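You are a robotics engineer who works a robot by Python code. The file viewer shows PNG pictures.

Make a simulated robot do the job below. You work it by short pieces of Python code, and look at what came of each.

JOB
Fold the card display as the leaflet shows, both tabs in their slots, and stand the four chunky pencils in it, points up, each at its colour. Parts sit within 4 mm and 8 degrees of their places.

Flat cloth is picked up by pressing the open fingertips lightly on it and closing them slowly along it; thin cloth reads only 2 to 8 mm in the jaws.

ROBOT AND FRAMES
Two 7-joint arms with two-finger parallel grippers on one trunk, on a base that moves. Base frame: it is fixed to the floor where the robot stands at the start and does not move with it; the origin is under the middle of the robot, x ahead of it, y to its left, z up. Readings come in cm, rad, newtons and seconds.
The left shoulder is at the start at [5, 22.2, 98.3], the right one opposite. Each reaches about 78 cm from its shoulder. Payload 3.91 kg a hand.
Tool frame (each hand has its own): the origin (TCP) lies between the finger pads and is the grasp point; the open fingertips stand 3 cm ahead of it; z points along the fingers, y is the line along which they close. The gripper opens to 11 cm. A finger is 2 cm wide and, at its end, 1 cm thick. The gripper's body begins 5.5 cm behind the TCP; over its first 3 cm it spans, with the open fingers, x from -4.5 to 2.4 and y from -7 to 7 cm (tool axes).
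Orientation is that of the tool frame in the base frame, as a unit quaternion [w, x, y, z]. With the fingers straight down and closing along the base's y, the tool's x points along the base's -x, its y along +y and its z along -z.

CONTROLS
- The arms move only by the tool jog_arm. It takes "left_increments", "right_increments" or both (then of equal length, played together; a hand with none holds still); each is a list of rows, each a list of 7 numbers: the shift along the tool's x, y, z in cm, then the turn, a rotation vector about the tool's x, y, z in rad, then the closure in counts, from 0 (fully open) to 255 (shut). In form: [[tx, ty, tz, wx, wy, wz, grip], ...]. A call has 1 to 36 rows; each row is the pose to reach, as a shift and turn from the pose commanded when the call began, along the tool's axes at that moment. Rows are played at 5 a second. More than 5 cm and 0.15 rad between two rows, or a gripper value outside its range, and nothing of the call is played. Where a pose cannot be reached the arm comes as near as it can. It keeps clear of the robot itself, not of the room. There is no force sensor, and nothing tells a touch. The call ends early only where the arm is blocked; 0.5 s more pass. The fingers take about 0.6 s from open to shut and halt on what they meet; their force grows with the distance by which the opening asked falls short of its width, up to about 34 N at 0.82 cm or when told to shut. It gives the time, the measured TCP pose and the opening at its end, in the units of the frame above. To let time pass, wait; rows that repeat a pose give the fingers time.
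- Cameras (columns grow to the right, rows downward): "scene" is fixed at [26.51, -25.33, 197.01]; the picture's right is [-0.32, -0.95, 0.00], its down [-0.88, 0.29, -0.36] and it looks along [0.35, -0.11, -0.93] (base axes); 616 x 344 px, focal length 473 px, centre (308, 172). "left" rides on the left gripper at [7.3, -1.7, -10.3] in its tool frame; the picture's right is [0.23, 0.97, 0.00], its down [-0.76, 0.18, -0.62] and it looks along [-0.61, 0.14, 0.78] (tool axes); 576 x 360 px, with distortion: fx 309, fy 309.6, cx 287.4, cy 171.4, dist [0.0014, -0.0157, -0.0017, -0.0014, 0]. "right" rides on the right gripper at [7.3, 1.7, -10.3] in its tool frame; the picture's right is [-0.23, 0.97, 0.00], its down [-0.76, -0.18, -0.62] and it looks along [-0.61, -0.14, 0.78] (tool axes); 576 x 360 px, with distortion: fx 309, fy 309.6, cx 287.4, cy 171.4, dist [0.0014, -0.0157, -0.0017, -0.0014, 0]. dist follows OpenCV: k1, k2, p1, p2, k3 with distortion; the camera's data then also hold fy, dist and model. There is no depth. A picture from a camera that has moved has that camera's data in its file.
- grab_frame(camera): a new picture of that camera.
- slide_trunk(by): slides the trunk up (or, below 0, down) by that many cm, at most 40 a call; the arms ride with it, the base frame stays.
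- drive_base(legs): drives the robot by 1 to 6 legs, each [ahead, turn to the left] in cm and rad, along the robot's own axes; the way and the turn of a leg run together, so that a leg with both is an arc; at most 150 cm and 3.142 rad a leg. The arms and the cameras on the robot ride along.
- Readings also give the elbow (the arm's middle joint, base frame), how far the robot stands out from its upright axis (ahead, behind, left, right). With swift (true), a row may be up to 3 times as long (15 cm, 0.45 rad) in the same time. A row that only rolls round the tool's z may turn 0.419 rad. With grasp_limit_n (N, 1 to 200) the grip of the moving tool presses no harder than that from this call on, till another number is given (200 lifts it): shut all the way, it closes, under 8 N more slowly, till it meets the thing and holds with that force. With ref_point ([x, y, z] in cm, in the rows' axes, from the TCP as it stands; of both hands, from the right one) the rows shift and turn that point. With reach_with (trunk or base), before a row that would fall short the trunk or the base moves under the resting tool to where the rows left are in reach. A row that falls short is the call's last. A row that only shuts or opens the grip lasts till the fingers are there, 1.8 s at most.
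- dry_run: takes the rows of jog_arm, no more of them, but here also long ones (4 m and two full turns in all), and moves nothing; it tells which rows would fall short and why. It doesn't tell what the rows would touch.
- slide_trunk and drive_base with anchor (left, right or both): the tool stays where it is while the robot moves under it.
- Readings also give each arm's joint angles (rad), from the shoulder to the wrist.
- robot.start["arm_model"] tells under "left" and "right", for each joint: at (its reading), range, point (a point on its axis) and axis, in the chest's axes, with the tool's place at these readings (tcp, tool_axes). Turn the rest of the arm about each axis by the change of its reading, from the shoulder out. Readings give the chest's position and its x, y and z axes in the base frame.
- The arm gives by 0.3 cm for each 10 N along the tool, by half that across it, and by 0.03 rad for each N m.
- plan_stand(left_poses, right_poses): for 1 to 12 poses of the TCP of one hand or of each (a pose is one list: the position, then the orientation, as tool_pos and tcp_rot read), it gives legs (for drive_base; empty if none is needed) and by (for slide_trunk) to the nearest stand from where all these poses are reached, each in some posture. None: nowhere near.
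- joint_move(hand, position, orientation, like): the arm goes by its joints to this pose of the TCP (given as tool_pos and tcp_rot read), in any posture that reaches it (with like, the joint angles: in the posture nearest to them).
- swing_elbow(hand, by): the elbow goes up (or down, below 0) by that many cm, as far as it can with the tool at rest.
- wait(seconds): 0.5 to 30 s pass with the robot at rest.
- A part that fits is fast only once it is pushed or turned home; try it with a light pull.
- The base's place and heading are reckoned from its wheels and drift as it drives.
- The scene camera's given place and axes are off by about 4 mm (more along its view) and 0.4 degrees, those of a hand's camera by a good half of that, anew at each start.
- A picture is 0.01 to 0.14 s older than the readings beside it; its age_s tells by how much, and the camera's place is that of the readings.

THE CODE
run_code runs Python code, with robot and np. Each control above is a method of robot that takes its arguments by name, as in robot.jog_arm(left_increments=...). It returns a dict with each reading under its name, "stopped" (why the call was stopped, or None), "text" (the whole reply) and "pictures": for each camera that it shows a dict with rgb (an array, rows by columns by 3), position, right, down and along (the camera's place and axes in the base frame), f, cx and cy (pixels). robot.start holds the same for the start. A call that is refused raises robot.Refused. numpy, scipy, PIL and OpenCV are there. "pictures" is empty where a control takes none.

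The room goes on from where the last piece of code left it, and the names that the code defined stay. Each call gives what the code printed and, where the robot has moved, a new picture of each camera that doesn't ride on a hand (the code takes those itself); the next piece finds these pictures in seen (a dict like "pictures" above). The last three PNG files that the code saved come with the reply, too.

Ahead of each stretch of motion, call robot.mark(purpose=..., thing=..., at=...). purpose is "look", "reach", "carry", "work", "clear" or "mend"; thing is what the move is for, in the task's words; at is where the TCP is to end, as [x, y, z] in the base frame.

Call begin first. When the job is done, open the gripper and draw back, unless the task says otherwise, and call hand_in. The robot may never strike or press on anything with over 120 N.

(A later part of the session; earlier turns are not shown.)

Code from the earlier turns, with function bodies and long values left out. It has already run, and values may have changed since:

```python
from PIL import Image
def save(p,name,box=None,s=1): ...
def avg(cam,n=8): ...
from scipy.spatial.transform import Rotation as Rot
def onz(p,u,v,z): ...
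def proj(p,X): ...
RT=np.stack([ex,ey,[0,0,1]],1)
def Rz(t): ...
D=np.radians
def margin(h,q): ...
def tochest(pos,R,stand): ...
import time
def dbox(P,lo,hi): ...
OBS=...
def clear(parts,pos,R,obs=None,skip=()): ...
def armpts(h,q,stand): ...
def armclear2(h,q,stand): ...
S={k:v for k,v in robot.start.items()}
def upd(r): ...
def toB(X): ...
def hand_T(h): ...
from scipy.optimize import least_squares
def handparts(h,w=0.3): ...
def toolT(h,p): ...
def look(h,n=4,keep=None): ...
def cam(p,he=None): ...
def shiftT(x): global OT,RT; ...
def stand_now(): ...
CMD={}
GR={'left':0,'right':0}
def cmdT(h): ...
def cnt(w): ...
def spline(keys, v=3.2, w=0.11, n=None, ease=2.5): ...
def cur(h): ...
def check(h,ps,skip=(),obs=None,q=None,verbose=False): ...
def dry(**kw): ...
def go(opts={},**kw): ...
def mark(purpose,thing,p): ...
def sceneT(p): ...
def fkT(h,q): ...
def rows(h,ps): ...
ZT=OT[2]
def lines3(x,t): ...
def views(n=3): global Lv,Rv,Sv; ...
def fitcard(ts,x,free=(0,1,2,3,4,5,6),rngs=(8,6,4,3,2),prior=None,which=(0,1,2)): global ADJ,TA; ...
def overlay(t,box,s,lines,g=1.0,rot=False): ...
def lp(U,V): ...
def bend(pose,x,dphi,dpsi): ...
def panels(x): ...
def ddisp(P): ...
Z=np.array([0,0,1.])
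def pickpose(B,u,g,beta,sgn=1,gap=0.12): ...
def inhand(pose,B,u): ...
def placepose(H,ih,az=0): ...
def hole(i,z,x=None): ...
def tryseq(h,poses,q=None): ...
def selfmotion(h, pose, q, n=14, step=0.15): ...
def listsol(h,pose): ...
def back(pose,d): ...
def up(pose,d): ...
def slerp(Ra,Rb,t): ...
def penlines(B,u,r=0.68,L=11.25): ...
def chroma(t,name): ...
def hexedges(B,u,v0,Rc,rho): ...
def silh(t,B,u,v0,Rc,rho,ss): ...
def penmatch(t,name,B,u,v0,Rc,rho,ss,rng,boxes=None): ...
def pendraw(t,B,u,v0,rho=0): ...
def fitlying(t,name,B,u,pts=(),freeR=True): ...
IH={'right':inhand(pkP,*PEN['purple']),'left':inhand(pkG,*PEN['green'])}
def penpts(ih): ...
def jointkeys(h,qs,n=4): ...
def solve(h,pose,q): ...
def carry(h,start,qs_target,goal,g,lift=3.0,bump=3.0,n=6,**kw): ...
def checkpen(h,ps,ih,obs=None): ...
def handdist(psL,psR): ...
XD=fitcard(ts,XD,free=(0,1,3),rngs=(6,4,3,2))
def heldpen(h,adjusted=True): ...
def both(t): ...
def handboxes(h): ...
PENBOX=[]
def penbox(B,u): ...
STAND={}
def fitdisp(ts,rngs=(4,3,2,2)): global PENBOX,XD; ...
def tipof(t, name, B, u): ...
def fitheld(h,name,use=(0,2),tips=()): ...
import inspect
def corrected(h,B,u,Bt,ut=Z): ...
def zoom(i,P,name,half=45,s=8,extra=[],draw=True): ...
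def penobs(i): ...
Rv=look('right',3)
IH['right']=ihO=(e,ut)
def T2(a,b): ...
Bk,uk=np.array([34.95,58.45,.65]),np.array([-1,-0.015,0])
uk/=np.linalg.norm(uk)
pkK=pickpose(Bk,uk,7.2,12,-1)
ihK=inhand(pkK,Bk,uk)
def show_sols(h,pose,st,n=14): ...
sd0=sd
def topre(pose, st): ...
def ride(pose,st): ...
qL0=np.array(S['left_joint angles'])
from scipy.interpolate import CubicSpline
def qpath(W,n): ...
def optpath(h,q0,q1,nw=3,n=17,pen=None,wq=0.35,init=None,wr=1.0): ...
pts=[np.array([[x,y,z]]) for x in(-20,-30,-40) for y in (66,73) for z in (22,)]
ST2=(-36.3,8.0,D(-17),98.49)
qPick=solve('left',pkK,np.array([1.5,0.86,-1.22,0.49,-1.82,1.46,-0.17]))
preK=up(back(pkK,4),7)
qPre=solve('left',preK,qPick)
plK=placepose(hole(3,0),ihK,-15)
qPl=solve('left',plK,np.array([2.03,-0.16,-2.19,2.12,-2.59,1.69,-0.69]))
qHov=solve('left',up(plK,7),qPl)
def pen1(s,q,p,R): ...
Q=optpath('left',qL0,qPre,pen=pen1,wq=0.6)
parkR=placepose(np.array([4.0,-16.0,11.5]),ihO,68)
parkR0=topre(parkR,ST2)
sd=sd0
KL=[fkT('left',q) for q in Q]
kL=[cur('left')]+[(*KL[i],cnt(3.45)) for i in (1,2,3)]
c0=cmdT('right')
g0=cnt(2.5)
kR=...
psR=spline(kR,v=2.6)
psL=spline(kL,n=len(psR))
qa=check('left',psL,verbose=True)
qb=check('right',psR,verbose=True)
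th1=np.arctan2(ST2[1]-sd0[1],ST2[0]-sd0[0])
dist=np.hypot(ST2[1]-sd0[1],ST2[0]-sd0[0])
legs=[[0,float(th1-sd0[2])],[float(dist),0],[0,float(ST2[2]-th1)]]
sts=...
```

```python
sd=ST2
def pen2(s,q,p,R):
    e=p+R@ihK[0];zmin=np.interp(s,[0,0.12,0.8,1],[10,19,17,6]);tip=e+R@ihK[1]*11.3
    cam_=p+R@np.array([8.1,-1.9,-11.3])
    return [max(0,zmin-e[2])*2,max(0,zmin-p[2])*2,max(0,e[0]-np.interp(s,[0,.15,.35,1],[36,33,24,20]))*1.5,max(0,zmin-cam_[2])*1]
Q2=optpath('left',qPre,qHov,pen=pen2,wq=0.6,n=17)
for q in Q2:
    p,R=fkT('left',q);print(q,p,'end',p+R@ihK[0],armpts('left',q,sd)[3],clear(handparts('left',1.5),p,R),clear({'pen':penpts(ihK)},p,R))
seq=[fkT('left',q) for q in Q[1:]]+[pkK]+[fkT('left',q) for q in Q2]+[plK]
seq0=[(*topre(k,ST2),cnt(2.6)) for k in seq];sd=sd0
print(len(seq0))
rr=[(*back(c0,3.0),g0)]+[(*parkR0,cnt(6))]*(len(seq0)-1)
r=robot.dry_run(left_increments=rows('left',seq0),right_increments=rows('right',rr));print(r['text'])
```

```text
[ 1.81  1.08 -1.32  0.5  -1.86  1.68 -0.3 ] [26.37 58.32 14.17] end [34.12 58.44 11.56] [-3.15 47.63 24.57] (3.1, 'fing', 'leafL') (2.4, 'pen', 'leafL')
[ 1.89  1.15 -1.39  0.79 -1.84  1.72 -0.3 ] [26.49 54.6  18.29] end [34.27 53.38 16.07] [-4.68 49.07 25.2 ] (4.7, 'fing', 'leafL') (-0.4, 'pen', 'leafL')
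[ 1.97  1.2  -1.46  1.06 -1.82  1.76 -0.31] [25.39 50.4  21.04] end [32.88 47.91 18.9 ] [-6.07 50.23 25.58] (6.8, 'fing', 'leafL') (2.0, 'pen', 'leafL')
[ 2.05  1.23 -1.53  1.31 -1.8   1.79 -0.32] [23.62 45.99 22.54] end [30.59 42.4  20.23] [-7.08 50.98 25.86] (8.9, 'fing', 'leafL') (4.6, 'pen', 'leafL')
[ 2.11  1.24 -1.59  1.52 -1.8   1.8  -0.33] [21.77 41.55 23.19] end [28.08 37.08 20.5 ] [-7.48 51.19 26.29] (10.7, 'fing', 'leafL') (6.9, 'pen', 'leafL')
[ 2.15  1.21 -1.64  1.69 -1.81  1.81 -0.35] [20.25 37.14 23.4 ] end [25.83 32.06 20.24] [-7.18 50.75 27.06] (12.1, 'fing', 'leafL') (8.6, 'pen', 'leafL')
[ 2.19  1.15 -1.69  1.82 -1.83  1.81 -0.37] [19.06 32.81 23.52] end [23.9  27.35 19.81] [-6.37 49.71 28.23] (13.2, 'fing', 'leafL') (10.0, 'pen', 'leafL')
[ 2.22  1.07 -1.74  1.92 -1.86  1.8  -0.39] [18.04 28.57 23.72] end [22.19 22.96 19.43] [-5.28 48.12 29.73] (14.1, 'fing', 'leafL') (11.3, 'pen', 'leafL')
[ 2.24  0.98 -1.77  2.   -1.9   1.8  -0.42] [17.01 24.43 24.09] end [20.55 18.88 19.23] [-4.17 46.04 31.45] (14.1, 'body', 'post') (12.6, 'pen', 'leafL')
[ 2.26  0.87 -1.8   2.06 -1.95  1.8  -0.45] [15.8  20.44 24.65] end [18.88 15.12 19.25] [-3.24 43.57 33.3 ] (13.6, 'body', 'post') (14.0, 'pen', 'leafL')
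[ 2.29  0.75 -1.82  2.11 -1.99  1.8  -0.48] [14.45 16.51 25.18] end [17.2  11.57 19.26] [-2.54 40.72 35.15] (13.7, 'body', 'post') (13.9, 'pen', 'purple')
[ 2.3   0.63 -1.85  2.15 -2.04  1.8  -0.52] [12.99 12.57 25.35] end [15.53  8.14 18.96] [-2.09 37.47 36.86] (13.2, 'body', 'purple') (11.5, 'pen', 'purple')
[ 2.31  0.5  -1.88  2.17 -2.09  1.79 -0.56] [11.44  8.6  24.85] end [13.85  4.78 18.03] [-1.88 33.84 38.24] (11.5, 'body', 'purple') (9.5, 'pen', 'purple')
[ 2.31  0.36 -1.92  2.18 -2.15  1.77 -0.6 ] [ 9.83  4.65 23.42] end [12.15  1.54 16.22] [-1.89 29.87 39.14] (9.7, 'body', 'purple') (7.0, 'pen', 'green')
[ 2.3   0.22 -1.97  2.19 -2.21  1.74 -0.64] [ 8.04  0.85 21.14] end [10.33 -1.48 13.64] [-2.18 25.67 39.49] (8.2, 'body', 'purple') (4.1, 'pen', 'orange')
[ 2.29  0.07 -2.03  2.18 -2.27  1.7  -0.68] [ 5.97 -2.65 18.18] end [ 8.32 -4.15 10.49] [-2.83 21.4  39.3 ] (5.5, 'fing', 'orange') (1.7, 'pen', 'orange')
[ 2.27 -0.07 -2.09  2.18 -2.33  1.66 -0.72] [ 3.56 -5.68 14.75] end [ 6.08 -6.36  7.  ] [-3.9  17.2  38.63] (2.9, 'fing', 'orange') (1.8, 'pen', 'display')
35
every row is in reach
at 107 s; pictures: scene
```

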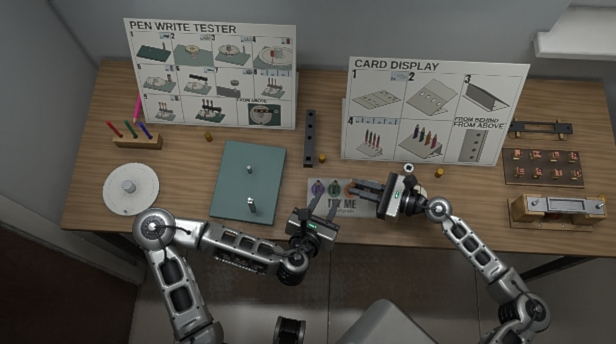

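```python
kL=[cur('left'),(KL[1][0]+np.array([-0.6,0,0.8]),KL[1][1],cnt(3.45)),(KL[2][0]+np.array([-0.3,0,0.5]),KL[2][1],cnt(3.45)),(*KL[3],cnt(3.45))]
psL=spline(kL,n=len(psR));check('left',psL)
mark('clear','orange pencil',parkR0[0])
go(right=[(*c0,g0)])
STAND['orange']=(hole(2,0),Z.copy());del IH['right']
go(left=psL,right=psR)
ts=views(3);fitdisp(ts,rngs=(5,4,3,2))
ex=lambda t:[l for i in range(3) for l in pendraw(t,hole(i,0),Z,np.array([0,1.,0]))]
save(overlay(TA[2],None,2,[],0.8),'a.png')
save(overlay(TA[0],None,2,[],0.8),'b.png')
save(overlay(Sv,(290,160,400,230),9,[(l,(255,0,0)) for l in lines3(XD,Sv)],0.8),'c.png')
```

```text
left 10 rows; hand (3.1, 'fing', 'purple') @ 1 arm (np.float64(14.2), 'post', 27) ikerr 0.00 marg 0.10 q [ 1.59  1.19 -1.5   2.25  0.19 -0.67 -1.53]
["right joints allow a turn about the tool's z of: [5.411, -2.094]"]
right t 107.4 at [ 5.23 -4.8   8.15] err [-0.08 -0.13  0.06] [0.003, -0.001, 0.004] w 2.53 q [1.189, 0.7, -1.312, 1.581, -0.635, 0.581, -1.276] elb [-23.69 -40.24  11.87] chest 98.48
["left joints allow a turn about the tool's z of: [2.269, -6.283]", "right joints allow a turn about the tool's z of: [4.887, -2.269]"]
left t 109.9 at [ 7.5  13.96 22.07] err [-0.06  0.03 -0.08] [-0.0, -0.004, 0.003] w 3.45 q [1.67, 1.189, -1.593, 2.253, 0.159, -0.668, -1.475] elb [-21.02  49.78  21.96] chest 98.56
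right t 109.9 at [ -2.39 -16.27  19.72] err [0.07 0.03 0.13] [0.003, 0.001, 0.0] w 6.01 q [1.34, 1.101, -1.19, 1.775, -0.449, 0.909, -1.18] elb [-32.26 -46.56  17.75] chest 98.56
off L [-0.07  0.03 -0.01] R [-0.02 -0.06  0.08]
card xyz [ 0.31 -0.13 -0.02] yaw 0.40 pitch -0.15 roll 0.00 phi 35.6 psi 53.4 [[0, 0, 0], [0, 49, 0], [0, 19, 0]] res 0.16
adj [[0.0, -0.0, 0.0, 0.0, 0.0, 0.0], [-0.001, -0.0, 0.014, -0.0, -0.0, -0.0], [0.004, 0.0, -0.004, -0.001, -0.001, -0.0]]
at 110 s; pictures: scene, a.png, b.png, c.png
```

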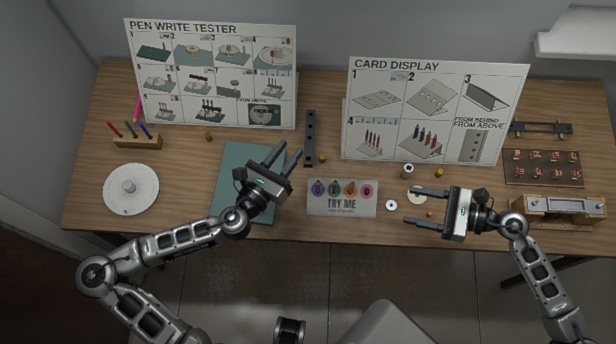

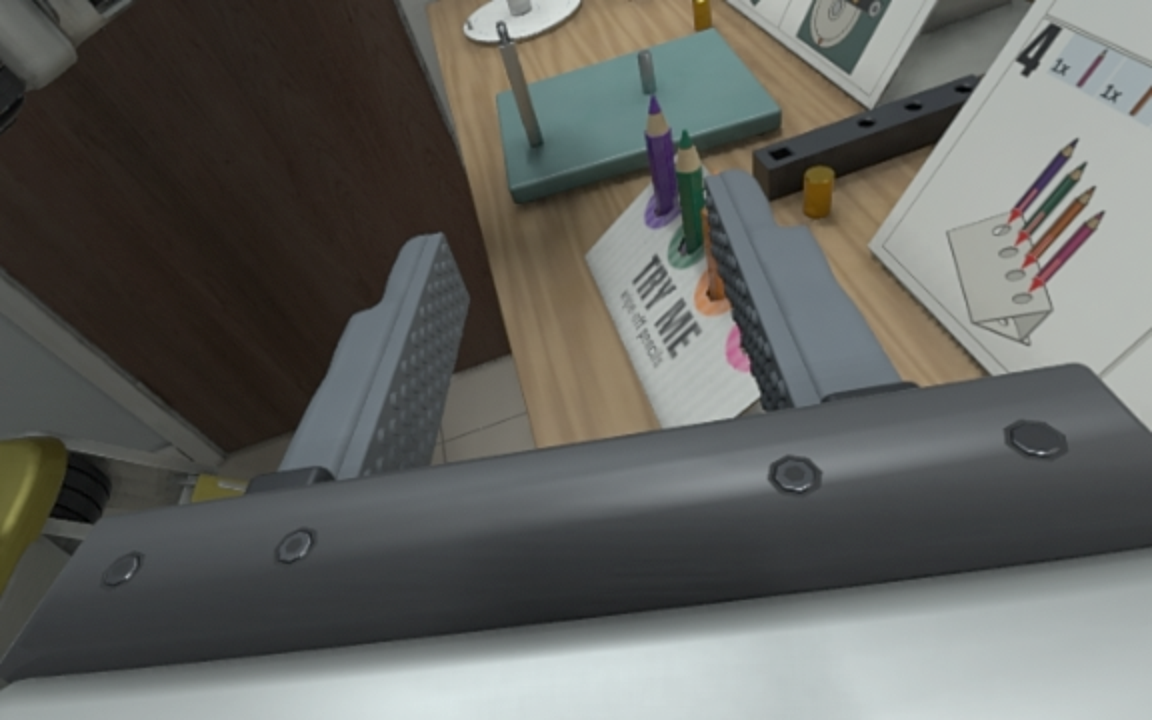

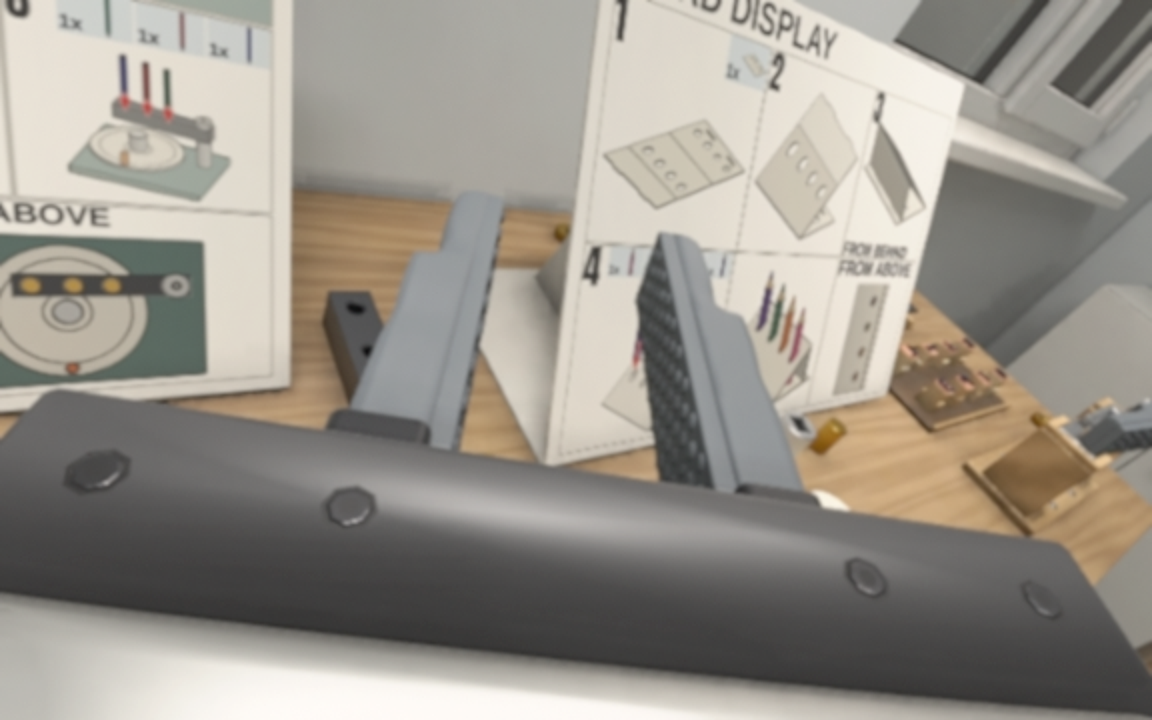

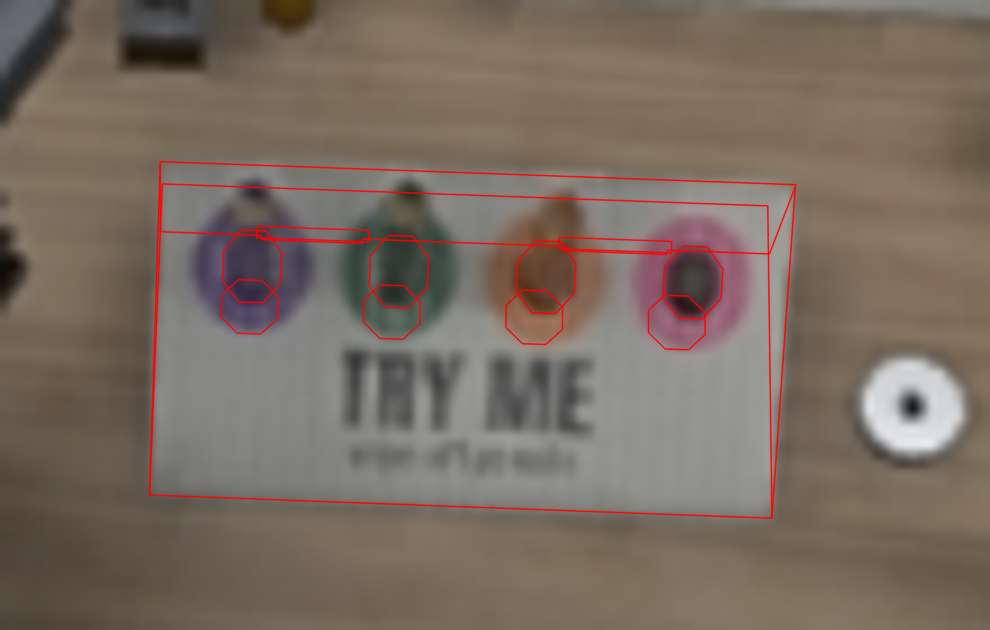

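```python
t=TA[2];sd=stand_now()
for uv in [(32,222),(5,290),(45,245)]:
    for z in (0,-20,-40,-60):
        p=onz(t,*uv,z);print(uv,z,p,(Rz(-sd[2])@(p-np.array([sd[0],sd[1],0])))[:2])
ls=[]
for r_,c_ in ((29,(255,0,0)),(24,(255,255,0)),(19,(0,255,0))):
    a=np.linspace(-1.2,1.2,30);ls.append((np.stack([sd[0]+r_*np.cos(a),sd[1]+r_*np.sin(a),0*a-2],1),c_))
save(overlay(t,None,2,ls,0.7),'a.png')
print(robot.plan_stand(left_poses=[[*toB(pkK[0]).tolist(),*np.roll(Rot.from_matrix(RT@pkK[1]).as_quat(),1).tolist()]])['text'])
```

```text
(32, 222) 0 [-38.86   8.53   0.  ] [5.8 5.9]
(32, 222) -20 [-64.14  32.23 -20.  ] [-22.44  25.98]
(32, 222) -40 [-89.42  55.93 -40.  ] [-50.69  46.05]
(32, 222) -60 [-114.7    79.63  -60.  ] [-78.93  66.12]
(5, 290) 0 [-39.17  -1.59   0.  ] [ 6.85 -4.17]
(5, 290) -20 [-64.67  15.   -20.  ] [-20.65   8.83]
(5, 290) -40 [-90.17  31.58 -40.  ] [-48.15  21.82]
(5, 290) -60 [-115.67   48.17  -60.  ] [-75.65  34.82]
(45, 245) 0 [-35.36   3.34   0.  ] [9.97 1.23]
(45, 245) -20 [-58.17  23.39 -20.  ] [-15.34  18.02]
(45, 245) -40 [-80.99  43.43 -40.  ] [-40.65  34.8 ]
(45, 245) -60 [-103.81   63.48  -60.  ] [-65.96  51.59]
legs: [[0.0, 0.983], [27.04, 0.0], [0.0, -0.983]]
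by: 0.0
at 110 s; pictures: scene, a.png
```

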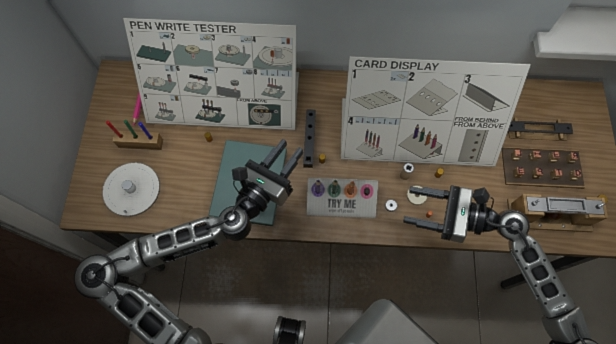

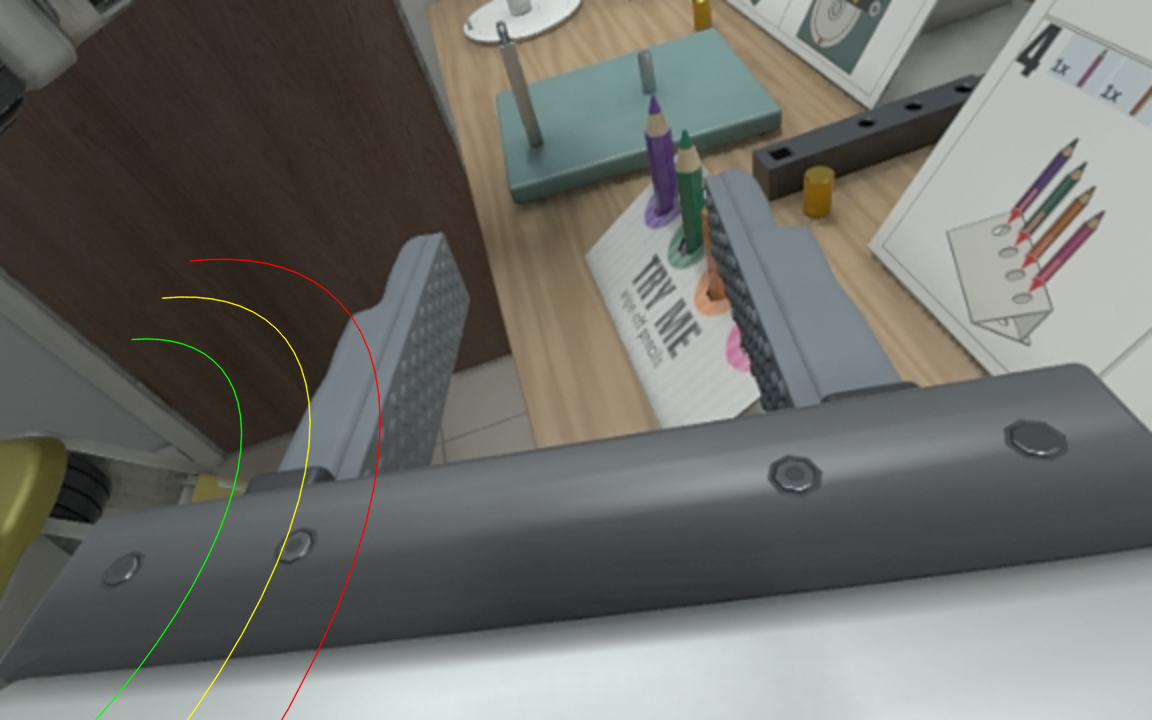

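```python
sd0=stand_now()
th1=np.arctan2(ST2[1]-sd0[1],ST2[0]-sd0[0]);dist=np.hypot(ST2[1]-sd0[1],ST2[0]-sd0[0]);legs=[[0,float(th1-sd0[2])],[float(dist),0],[0,float(ST2[2]-th1)]];print(legs)
relC={h:tochest(*cmdT(h),sd0) for h in ('left','right')}
mark('reach','pink pencil',pkK[0])
r=upd(robot.drive_base(legs=legs));print(r['text']);print(stand_now())
Lv=look('left',3);Rv=look('right',3);Sv=sceneT(avg('scene',5))
t=cam(Rv)
save(overlay(t,None,2,[(l,(255,0,0)) for l in lines3(XD,t)],0.8),'a.png')
save(overlay(cam(Lv),None,2,[],0.8),'b.png')
```

```text
[[0, 0.597294297040097], [10.16680967796094, 0], [0, -0.7587869459349716]]
time: 114.8
left_tool_pos: [76.13, -41.99, 100.15]
left_tcp_rot: [0.41, 0.647, -0.31, 0.563]
left_grip_width: 3.45
left_joint angles: [1.667, 1.19, -1.592, 2.253, 0.159, -0.668, -1.477]
left_elbow: [69.67, 3.2, 99.6]
right_tool_pos: [51.9, -63.01, 97.71]
right_tcp_rot: [-0.254, 0.704, 0.3, 0.592]
right_grip_width: 6.01
right_joint angles: [1.34, 1.1, -1.189, 1.772, -0.449, 0.913, -1.18]
right_elbow: [10.58, -73.78, 95.74]
trunk travel left (down, up): [-22.6, 25.6]
robot x, y, heading: [25.38, -23.62, -0.676]
stands out: [55.0, 29.3, 55.2, 54.7]
chest position: [25.14, -23.75, 98.43]
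chest axes: [[0.7799, -0.6259, 0.0], [0.6259, 0.7799, -0.0002], [0.0001, 0.0002, 1.0]]
(np.float64(-36.5512509047984), np.float64(7.916395018726967), np.float64(-0.30521332394416145), np.float64(98.43))
at 115 s; pictures: scene, a.png, b.png
```

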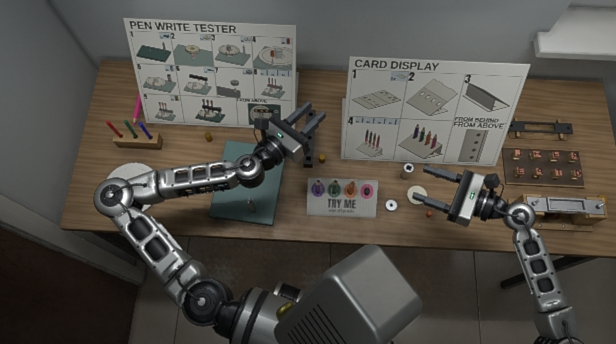

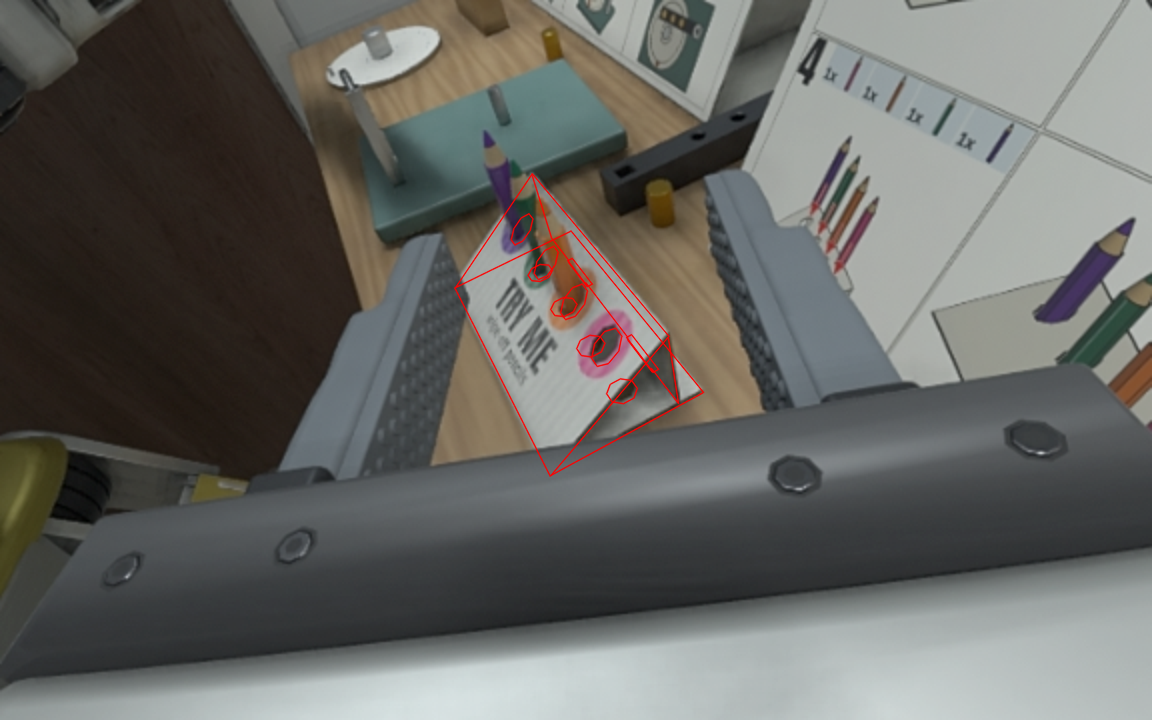

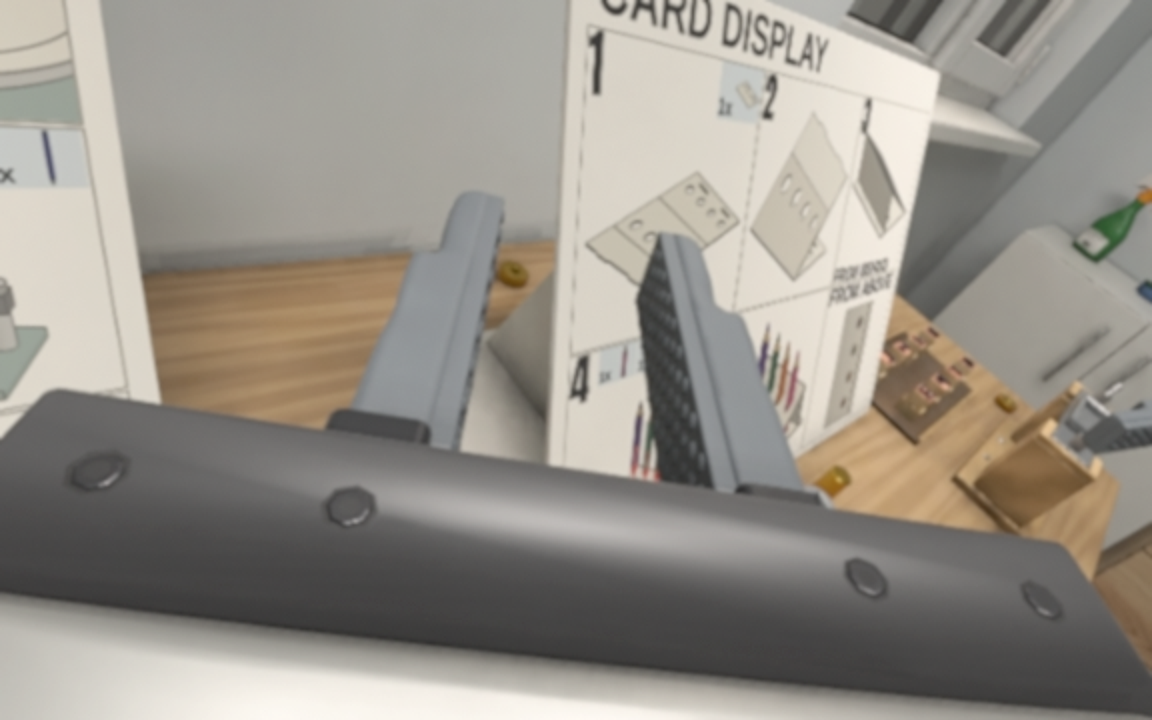

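```python
STAND={n:(hole(i,0),Z.copy()) for i,n in enumerate(('purple','green','orange'))}
def fitwith(ts_,x,free=(0,1,3),rngs=(6,4,3,2),which=(1,)):
    global PENBOX
    PENBOX=[penbox(*b[:2]) for b in STAND.values()]
    x=fitcard(ts_,x,free=free,rngs=rngs,which=which);PENBOX=[];return x
xs_=fitwith([Sv],XD,rngs=(4,3,2,2))
x1=fitwith([cam(Rv)],XD)
print('left in scene?')
psi=x1[3]-xs_[3];psi*=0.5
c_=np.array([4.,0,0]);tt=(x1[:3]+Rz(x1[3])@c_)-Rz(psi)@(xs_[:3]+Rz(xs_[3])@c_);tt[2]=0;print(tt,np.degrees(psi))
shiftT([*tt,psi]);XD=xs_
sd=stand_now();print(sd)
for h,o_,v_ in (('left',np.array([-0.07,0.03,-0.05]),Lv),('right',np.array([0.02,-0.02,0.1]),Rv)):
    p1,R1=hand_T(h);p2,R2=toolT(h,v_);Rm=slerp(R1,R2,.5);pr,Rr_=relC[h];print(h,p1,p2,Rz(sd[2])@pr+np.array([sd[0],sd[1],sd[3]-ZT]),Rot.from_matrix(Rm@(Rz(sd[2])@Rr_).T).as_rotvec().round(3).tolist())
    CMD[h]=(toB((p1+p2)/2-o_),RT@slerp(Rm,Rz(sd[2])@Rr_,.6))
ts=views(3);fitdisp(ts,rngs=(5,4,3,2))
zoom(2,hole(2,3),'a.png',70,6,[l for i in range(3) for l in pendraw(TA[2],hole(i,0),Z,np.array([0,1.,0]))])
zoom(2,hole(2,3),'b.png',70,6,draw=False)
```

```text
card xyz [ 0.31 -0.13 -0.02] yaw 0.44 pitch -0.15 roll 0.00 phi 35.6 psi 53.4 [[0, 49, 0]] res 0.35
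adj [[0.0, -0.0, 0.012, -0.0, -0.0, 0.0]]
card xyz [ 0.34 -0.01 -0.02] yaw 0.37 pitch -0.15 roll 0.00 phi 35.6 psi 53.4 [[0, 32, 0]] res 0.12
adj [[-0.0, -0.0, -0.024, -0.003, -0.001, 0.0]]
left in scene?
[0.03 0.11 0.  ] -0.035269605566973526
(np.float64(-36.58339158822675), np.float64(7.783369092173055), np.float64(-0.30459775320113813), np.float64(98.43))
left [17.55  9.29 22.08] [17.46  9.17 21.98] [17.39  9.17 22.02] [0.0, -0.002, 0.001]
right [  2.6  -19.09  19.64] [  2.56 -18.91  19.8 ] [  2.41 -18.93  19.46] [0.004, 0.001, 0.0]
off L [-0.11 -0.03 -0.1 ] R [0.   0.07 0.18]
card xyz [ 0.31 -0.12 -0.02] yaw 0.42 pitch -0.15 roll 0.00 phi 35.6 psi 53.4 [[0, 0, 0], [0, 49, 0], [0, 32, 0]] res 0.20
adj [[0.0, -0.0, -0.0, -0.0, 0.0, -0.0], [-0.0, 0.001, 0.012, -0.0, -0.0, 0.0], [0.002, -0.004, -0.023, -0.003, -0.001, 0.0]]
at 115 s; pictures: a.png, b.png
```

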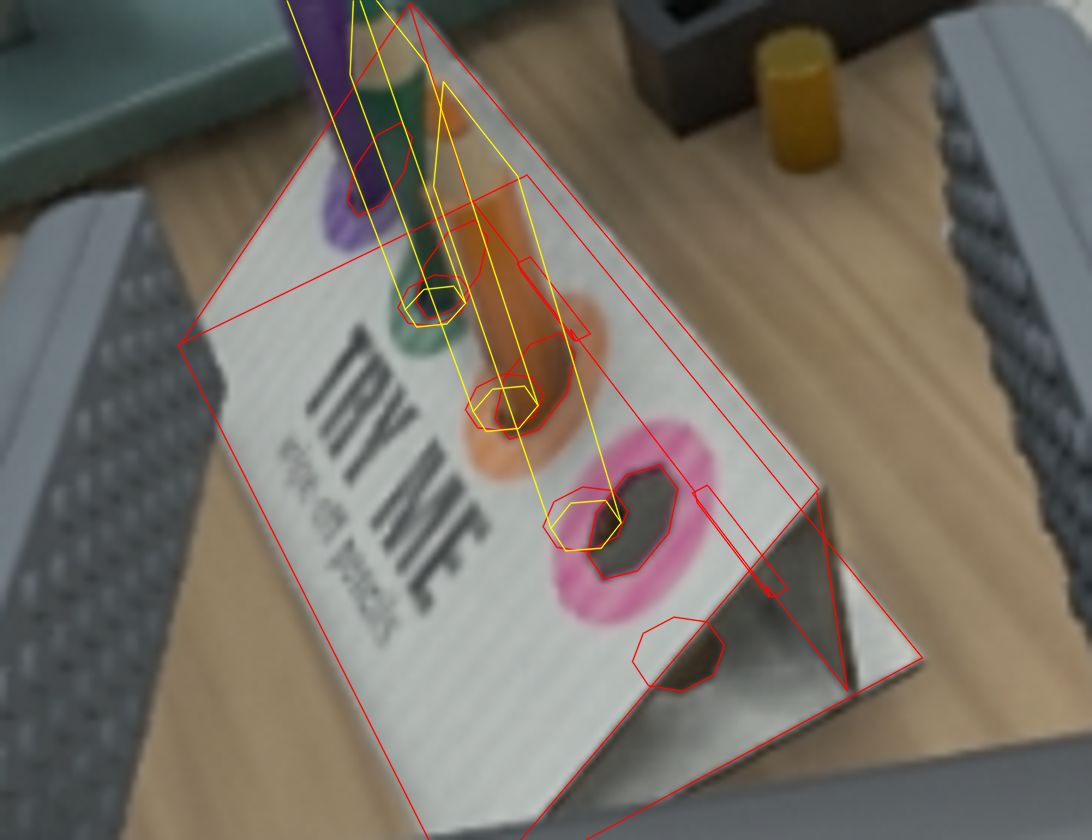

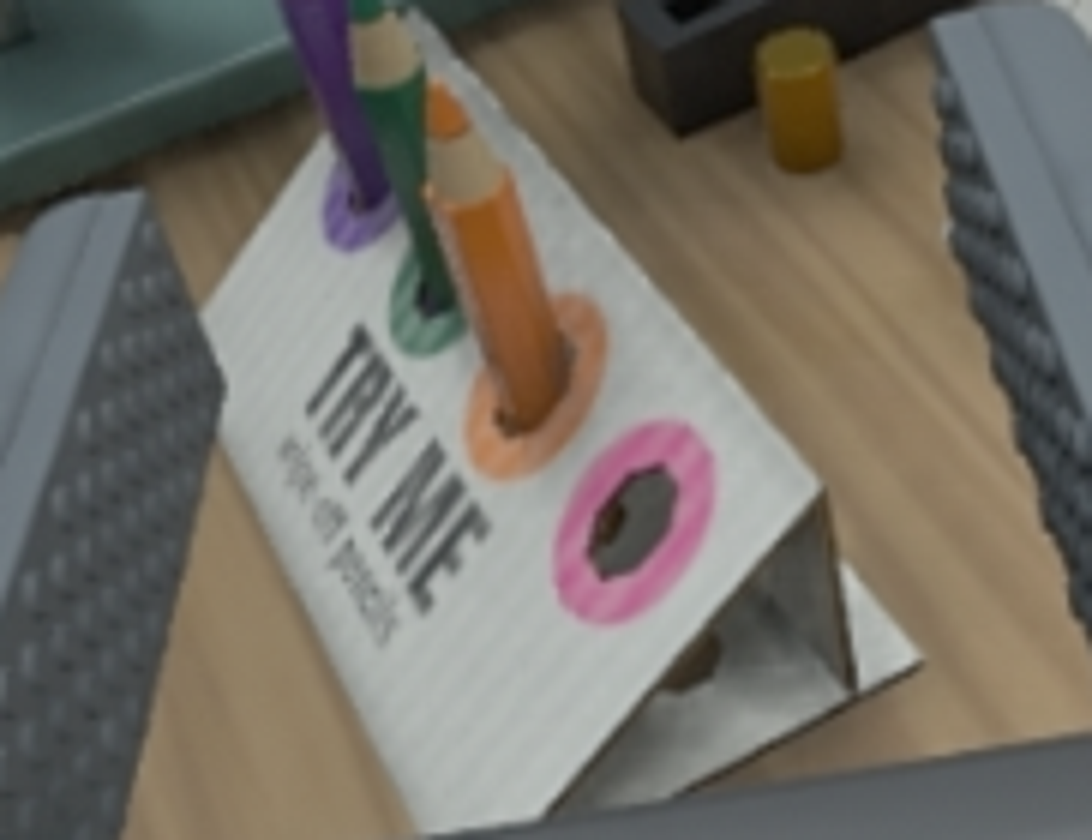

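```python
qL1=np.array(S['left_joint angles'])
qPick=solve('left',pkK,qPick);qPre=solve('left',preK,qPre);print(qPick,qPre)
def pen1(s,q,p,R):
    zmin=np.interp(s,[0,0.15,0.8,1],[21,22.5,22,13])
    return [max(0,zmin-p[2])*2,max(0,p[0]-26.5)*1.5]
Q=optpath('left',qL1,qPre,pen=pen1,wq=0.6,n=13)
KL=[fkT('left',q) for q in Q]
gL=cnt(2.5)
kL=[cur('left')]+[(*k,GR['left']+(gL-GR['left'])*i/11) for i,k in enumerate(KL[1:-1])]+[(preK[0]+np.array([0.05,0.1,0.1]),preK[1],gL)]
psL=spline(kL,v=3.4,w=0.12);check('left',psL,verbose=True);dry(left=psL)
```

```text
[ 1.49  1.14 -1.27  0.56 -1.72  1.46 -0.27] [ 1.84  1.07 -1.39  0.45 -1.83  1.67 -0.33]
[17.96  9.71 22.2 ] (5.9, 'wrist', 'post') (np.float64(11.5), 'post', 26) [ 1.65  1.2  -1.57  2.23  0.15 -0.63 -1.47]
[19.05 11.28 22.53] (6.0, 'wrist', 'post') (np.float64(11.8), 'post', 26) [ 1.61  1.25 -1.54  2.2   0.11 -0.54 -1.44]
[20.62 14.09 22.72] (7.0, 'wrist', 'post') (np.float64(12.8), 'post', 27) [ 1.57  1.32 -1.51  2.13  0.05 -0.38 -1.39]
[21.9  17.06 22.71] (8.9, 'wrist', 'post') (np.float64(14.7), 'post', 27) [ 1.53  1.39 -1.48  2.06  0.02 -0.22 -1.35]
[22.92 20.13 22.61] (8.9, 'fing', 'leafL') (np.float64(16.0), 'wall', 11) [ 1.57  1.45 -1.52  1.99  0.06 -0.06 -1.38]
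[23.78 23.25 22.41] (8.1, 'fing', 'leafL') (np.float64(15.2), 'wall', 11) [ 1.96  1.49 -1.93  1.91 -0.07  0.09 -1.21]
[24.57 26.38 22.31] (7.4, 'fing', 'leafL') (np.float64(14.7), 'wall', 11) [ 2.16  1.52 -2.1   1.82 -0.33  0.24 -0.95]
[25.31 29.53 22.3 ] (6.7, 'fing', 'leafL') (np.float64(14.5), 'wall', 11) [ 2.16  1.55 -2.05  1.73 -0.5   0.4  -0.78]
[25.94 32.71 22.32] (6.2, 'fing', 'leafL') (np.float64(14.4), 'wall', 11) [ 2.14  1.55 -1.97  1.63 -0.63  0.56 -0.65]
[26.44 35.9  22.39] (5.8, 'fing', 'leafL') (np.float64(14.5), 'wall', 11) [ 2.12  1.54 -1.89  1.53 -0.75  0.72 -0.55]
[26.51 39.04 22.51] (5.9, 'fing', 'leafL') (np.float64(14.6), 'wall', 11) [ 2.11  1.53 -1.82  1.43 -0.87  0.88 -0.46]
[26.51 41.86 22.58] (6.0, 'fing', 'leafL') (np.float64(14.9), 'wall', 11) [ 2.1   1.5  -1.76  1.33 -0.97  1.04 -0.4 ]
[26.3  44.47 22.58] (6.1, 'fing', 'leafL') (np.float64(15.4), 'wall', 11) [ 2.1   1.47 -1.71  1.24 -1.06  1.18 -0.35]
[26.13 46.91 22.53] (6.2, 'fing', 'leafL') (np.float64(16.0), 'wall', 11) [ 2.1   1.43 -1.67  1.14 -1.15  1.31 -0.32]
[26.04 49.17 22.15] (6.2, 'fing', 'leafL') (np.float64(16.8), 'wall', 11) [ 2.11  1.39 -1.64  1.05 -1.24  1.41 -0.31]
[26.14 51.24 21.48] (5.8, 'fing', 'leafL') (np.float64(17.7), 'wall', 11) [ 2.1   1.34 -1.64  0.94 -1.32  1.49 -0.3 ]
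[26.4  53.1  20.41] (5.2, 'fing', 'leafL') (np.float64(17.7), 'wall', 27) [ 2.09  1.29 -1.64  0.84 -1.4   1.53 -0.3 ]
[26.64 54.75 19.03] (4.6, 'fing', 'leafL') (np.float64(17.5), 'wall', 27) [ 2.06  1.23 -1.66  0.74 -1.46  1.57 -0.3 ]
[26.76 56.21 17.42] (4.2, 'fing', 'leafL') (np.float64(17.5), 'wall', 27) [ 2.03  1.17 -1.68  0.63 -1.51  1.59 -0.31]
[26.65 57.51 15.72] (3.4, 'fing', 'leafL') (np.float64(17.5), 'wall', 27) [ 1.99  1.11 -1.71  0.52 -1.56  1.6  -0.32]
[26.49 58.2  14.64] (3.1, 'fing', 'leafL') (np.float64(17.6), 'wall', 27) [ 1.96  1.07 -1.72  0.45 -1.59  1.61 -0.33]
[26.42 58.42 14.27] (3.0, 'fing', 'leafL') (np.float64(17.6), 'wall', 27) [ 1.95  1.06 -1.71  0.42 -1.6   1.62 -0.33]
left 22 rows; hand (3.0, 'fing', 'leafL') @ 21 arm (np.float64(11.5), 'post', 26) ikerr 0.00 marg 0.28 q [ 1.95  1.06 -1.71  0.42 -1.6   1.62 -0.33]
every row is in reach
at 115 s; pictures: scene
```

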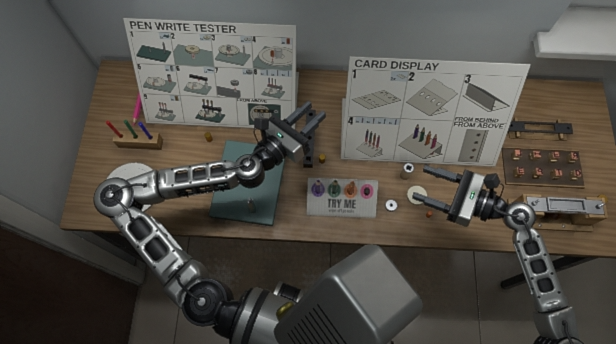

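```python
def pen1(s,q,p,R):
    zmin=np.interp(s,[0,0.15,0.8,1],[21,22,22,13])
    return [max(0,zmin-p[2])*2,max(0,p[0]-26.5)*1.5,(q[2]+1.6)*25*(s<0.5)]
Q=optpath('left',qL1,qPre,pen=pen1,wq=0.6,n=13);print(Q)
KL=[fkT('left',q) for q in Q]
kL=[cur('left')]+[(*k,GR['left']+(gL-GR['left'])*i/11) for i,k in enumerate(KL[1:-1])]+[(preK[0]+np.array([0.05,0.1,0.1]),preK[1],gL)]
psL=spline(kL,v=3.4,w=0.12);check('left',psL,verbose=True)
r=robot.dry_run(left_increments=rows('left',psL));print(r['text'])
```

```text
[[ 1.67  1.19 -1.59  2.25  0.16 -0.67 -1.48]
 [ 1.65  1.31 -1.6   2.15  0.02 -0.42 -1.33]
 [ 1.64  1.42 -1.6   2.05 -0.13 -0.17 -1.19]
 [ 1.65  1.5  -1.6   1.93 -0.29  0.07 -1.02]
 [ 1.69  1.54 -1.6   1.79 -0.46  0.3  -0.84]
 [ 1.75  1.56 -1.6   1.64 -0.63  0.54 -0.66]
 [ 1.83  1.55 -1.58  1.49 -0.81  0.78 -0.5 ]
 [ 1.9   1.51 -1.55  1.34 -0.98  1.03 -0.4 ]
 [ 1.96  1.45 -1.52  1.19 -1.14  1.27 -0.33]
 [ 1.98  1.38 -1.48  1.02 -1.31  1.45 -0.3 ]
 [ 1.96  1.29 -1.45  0.84 -1.48  1.57 -0.29]
 [ 1.91  1.18 -1.42  0.65 -1.65  1.63 -0.3 ]
 [ 1.84  1.07 -1.39  0.45 -1.83  1.67 -0.33]]
[17.95  9.71 22.18] (5.8, 'wrist', 'post') (np.float64(11.5), 'post', 26) [ 1.65  1.21 -1.57  2.23  0.15 -0.63 -1.47]
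[19.03 11.31 22.44] (5.9, 'wrist', 'post') (np.float64(11.7), 'post', 27) [ 1.61  1.25 -1.54  2.2   0.1  -0.54 -1.43]
[20.58 14.14 22.58] (6.9, 'wrist', 'post') (np.float64(12.6), 'post', 27) [ 1.56  1.33 -1.5   2.14  0.04 -0.38 -1.37]
[21.83 17.13 22.5 ] (8.8, 'wrist', 'post') (np.float64(14.5), 'post', 27) [ 1.51  1.4  -1.47  2.07 -0.01 -0.22 -1.32]
[22.82 20.2  22.32] (8.8, 'fing', 'leafL') (np.float64(15.9), 'wall', 11) [ 1.53  1.45 -1.48  2.    0.01 -0.06 -1.33]
[23.67 23.31 22.09] (8.0, 'fing', 'leafL') (np.float64(15.1), 'wall', 11) [ 1.86  1.5  -1.82  1.92 -0.12  0.09 -1.18]
[24.48 26.44 21.97] (7.3, 'fing', 'leafL') (np.float64(14.6), 'wall', 11) [ 2.05  1.53 -1.99  1.83 -0.35  0.24 -0.94]
[25.24 29.59 21.96] (6.6, 'fing', 'leafL') (np.float64(14.4), 'wall', 11) [ 2.06  1.55 -1.95  1.73 -0.51  0.39 -0.78]
[25.89 32.76 21.99] (6.0, 'fing', 'leafL') (np.float64(14.3), 'wall', 11) [ 2.04  1.56 -1.89  1.64 -0.63  0.55 -0.66]
[26.43 35.95 22.1 ] (5.7, 'fing', 'leafL') (np.float64(14.4), 'wall', 11) [ 2.03  1.55 -1.82  1.53 -0.75  0.71 -0.55]
[26.51 39.08 22.26] (5.7, 'fing', 'leafL') (np.float64(14.6), 'wall', 11) [ 2.04  1.54 -1.75  1.43 -0.87  0.88 -0.46]
[26.51 41.9  22.42] (5.9, 'fing', 'leafL') (np.float64(14.9), 'wall', 11) [ 2.04  1.51 -1.69  1.33 -0.97  1.04 -0.4 ]
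[26.3  44.51 22.5 ] (6.1, 'fing', 'leafL') (np.float64(15.3), 'wall', 11) [ 2.05  1.48 -1.65  1.24 -1.07  1.18 -0.35]
[26.12 46.95 22.46] (6.2, 'fing', 'leafL') (np.float64(16.0), 'wall', 11) [ 2.06  1.44 -1.61  1.14 -1.16  1.31 -0.32]
[26.02 49.21 22.12] (6.2, 'fing', 'leafL') (np.float64(16.8), 'wall', 11) [ 2.07  1.39 -1.59  1.05 -1.26  1.42 -0.3 ]
[26.13 51.27 21.47] (5.8, 'fing', 'leafL') (np.float64(17.8), 'wall', 11) [ 2.07  1.34 -1.59  0.95 -1.34  1.49 -0.3 ]
[26.39 53.13 20.39] (5.2, 'fing', 'leafL') (np.float64(17.7), 'wall', 27) [ 2.06  1.29 -1.6   0.84 -1.41  1.54 -0.29]
[26.64 54.78 19.01] (4.6, 'fing', 'leafL') (np.float64(17.5), 'wall', 27) [ 2.04  1.23 -1.62  0.74 -1.48  1.57 -0.3 ]
[26.76 56.23 17.4 ] (4.2, 'fing', 'leafL') (np.float64(17.4), 'wall', 27) [ 2.02  1.17 -1.65  0.63 -1.53  1.59 -0.3 ]
[26.65 57.52 15.71] (3.4, 'fing', 'leafL') (np.float64(17.5), 'wall', 27) [ 1.98  1.11 -1.68  0.52 -1.58  1.61 -0.32]
[26.49 58.21 14.64] (3.1, 'fing', 'leafL') (np.float64(17.6), 'wall', 27) [ 1.95  1.07 -1.69  0.45 -1.61  1.62 -0.33]
[26.42 58.42 14.27] (3.0, 'fing', 'leafL') (np.float64(17.6), 'wall', 27) [ 1.94  1.06 -1.69  0.42 -1.62  1.62 -0.33]
left 22 rows; hand (3.0, 'fing', 'leafL') @ 21 arm (np.float64(11.5), 'post', 26) ikerr 0.00 marg 0.28 q [ 1.94  1.06 -1.69  0.42 -1.62  1.62 -0.33]
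every row is in reach
at 115 s; pictures: scene
```

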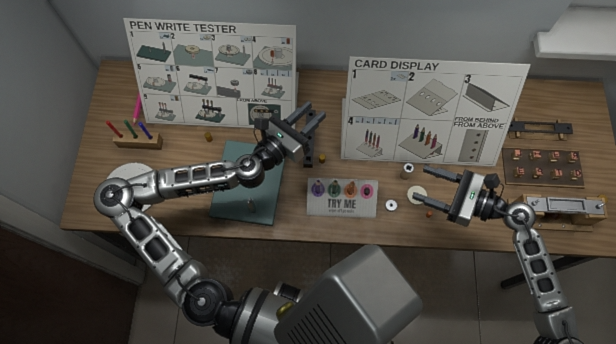

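```python
def pen1(s,q,p,R):
    zmin=np.interp(s,[0,0.15,0.8,1],[21,22,22,13])
    return [max(0,zmin-p[2])*2,max(0,p[0]-27.5)*1.5,(q[2]+1.6)*25*(s<0.5),max(0,q[1]-1.27)*60]
Q=optpath('left',qL1,qPre,pen=pen1,wq=0.6,n=13)
KL=[fkT('left',q) for q in Q]
kL=[cur('left')]+[(*k,GR['left']+(gL-GR['left'])*i/11) for i,k in enumerate(KL[1:-1])]+[(preK[0]+np.array([0.05,0.1,0.1]),preK[1],gL)]
psL=spline(kL,v=3.2,w=0.12);check('left',psL,verbose=True)
r=robot.dry_run(left_increments=rows('left',psL));print(r['text'])
```

```text
[18.14  9.38 22.24] (5.9, 'wrist', 'post') (np.float64(11.6), 'post', 26) [ 1.65  1.19 -1.57  2.22  0.15 -0.62 -1.47]
[19.81 10.07 22.61] (6.3, 'wrist', 'post') (np.float64(11.9), 'post', 26) [ 1.6   1.21 -1.54  2.15  0.1  -0.49 -1.42]
[22.43 11.68 22.67] (8.0, 'wrist', 'post') (np.float64(13.5), 'post', 26) [ 1.54  1.23 -1.48  2.01  0.03 -0.27 -1.36]
[24.58 13.85 22.34] (7.4, 'fing', 'leafL') (np.float64(16.5), 'post', 25) [ 1.61  1.25 -1.57  1.87  0.09 -0.02 -1.38]
[26.1  16.46 21.98] (6.0, 'fing', 'leafL') (np.float64(19.4), 'leafL', 27) [ 1.94  1.25 -1.94  1.73  0.1   0.22 -1.3 ]
[26.93 19.04 21.98] (5.3, 'fing', 'leafL') (np.float64(18.7), 'leafL', 27) [ 2.13  1.23 -2.14  1.61 -0.06  0.42 -1.07]
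[27.4  21.76 22.24] (5.1, 'fing', 'leafL') (np.float64(18.7), 'pens', 24) [ 2.21  1.22 -2.2   1.51 -0.24  0.6  -0.86]
[27.63 24.72 22.6 ] (5.1, 'fing', 'leafL') (np.float64(19.1), 'pens', 24) [ 2.26  1.23 -2.19  1.42 -0.41  0.76 -0.68]
[27.71 27.78 22.94] (5.2, 'fing', 'leafL') (np.float64(19.6), 'wall', 11) [ 2.27  1.23 -2.15  1.34 -0.56  0.91 -0.55]
[27.63 30.85 23.2 ] (5.3, 'fing', 'leafL') (np.float64(19.4), 'wall', 11) [ 2.28  1.24 -2.09  1.27 -0.69  1.04 -0.45]
[27.51 33.93 23.27] (5.4, 'fing', 'leafL') (np.float64(19.3), 'wall', 11) [ 2.27  1.25 -2.03  1.21 -0.81  1.16 -0.39]
[27.33 37.   23.21] (5.5, 'fing', 'leafL') (np.float64(19.2), 'wall', 11) [ 2.26  1.25 -1.98  1.15 -0.91  1.27 -0.34]
[27.28 40.08 23.04] (5.5, 'fing', 'leafL') (np.float64(19.4), 'wall', 11) [ 2.25  1.24 -1.93  1.07 -1.    1.36 -0.31]
[27.27 43.11 22.49] (5.3, 'fing', 'leafL') (np.float64(19.7), 'wall', 11) [ 2.23  1.23 -1.9   1.   -1.09  1.43 -0.29]
[27.38 46.07 21.66] (4.8, 'fing', 'leafL') (np.float64(20.2), 'wall', 11) [ 2.21  1.22 -1.88  0.91 -1.18  1.49 -0.29]
[27.56 48.91 20.47] (4.2, 'fing', 'leafL') (np.float64(20.9), 'wall', 11) [ 2.18  1.19 -1.86  0.82 -1.25  1.52 -0.29]
[27.55 51.62 19.02] (3.7, 'fing', 'leafL') (np.float64(20.2), 'wall', 27) [ 2.14  1.17 -1.86  0.73 -1.33  1.55 -0.29]
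[27.5  54.2  17.36] (3.1, 'fing', 'leafL') (np.float64(19.2), 'wall', 27) [ 2.09  1.13 -1.86  0.62 -1.39  1.57 -0.3 ]
[27.04 56.62 15.67] (3.1, 'fing', 'leafL') (np.float64(18.3), 'wall', 27) [ 2.04  1.08 -1.86  0.51 -1.45  1.58 -0.32]
[26.58 57.98 14.62] (2.9, 'fing', 'leafL') (np.float64(17.8), 'wall', 27) [ 2.    1.06 -1.85  0.44 -1.49  1.59 -0.33]
[26.42 58.42 14.27] (3.0, 'fing', 'leafL') (np.float64(17.6), 'wall', 27) [ 1.98  1.05 -1.83  0.42 -1.51  1.6  -0.33]
left 21 rows; hand (2.9, 'fing', 'leafL') @ 19 arm (np.float64(11.6), 'post', 26) ikerr 0.00 marg 0.29 q [ 1.98  1.05 -1.83  0.42 -1.51  1.6  -0.33]
every row is in reach
at 115 s; pictures: scene
```

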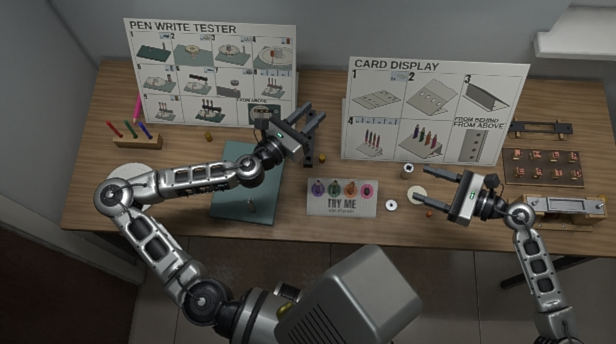

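```python
mark('reach','pink pencil',pkK[0])
go(left=psL)
Lv=look('left',4);t=cam(Lv);print(toolT('left',Lv)[0],cmdT('left')[0])
a=D(31);edge=np.array([[24.8,55.3,0],[24.8+30*np.sin(a),55.3,30*np.cos(a)]])
pens=[(np.array([[18.85,y,4],[18.85,y,12.5]]),(0,255,255)) for y in(51.8,55.7,59.8)]
save(overlay(t,None,2,pendraw(t,Bk,uk,np.cross(uk,Z))+[(edge,(255,0,0))]+pens,0.8),'a.png')
```

```text
["left joints allow a turn about the tool's z of: [2.618, -3.316]"]
left t 119.4 at [26.45 58.43 14.08] err [ 0.04  0.01 -0.19] [0.004, -0.002, -0.003] w 2.59 q [2.098, 1.051, -2.182, 0.459, -1.264, 1.534, -0.328] elb [-3.74 47.24 27.65] chest 98.51
[26.23 58.58 14.1 ] [26.42 58.42 14.27]
at 119 s; pictures: scene, a.png
```

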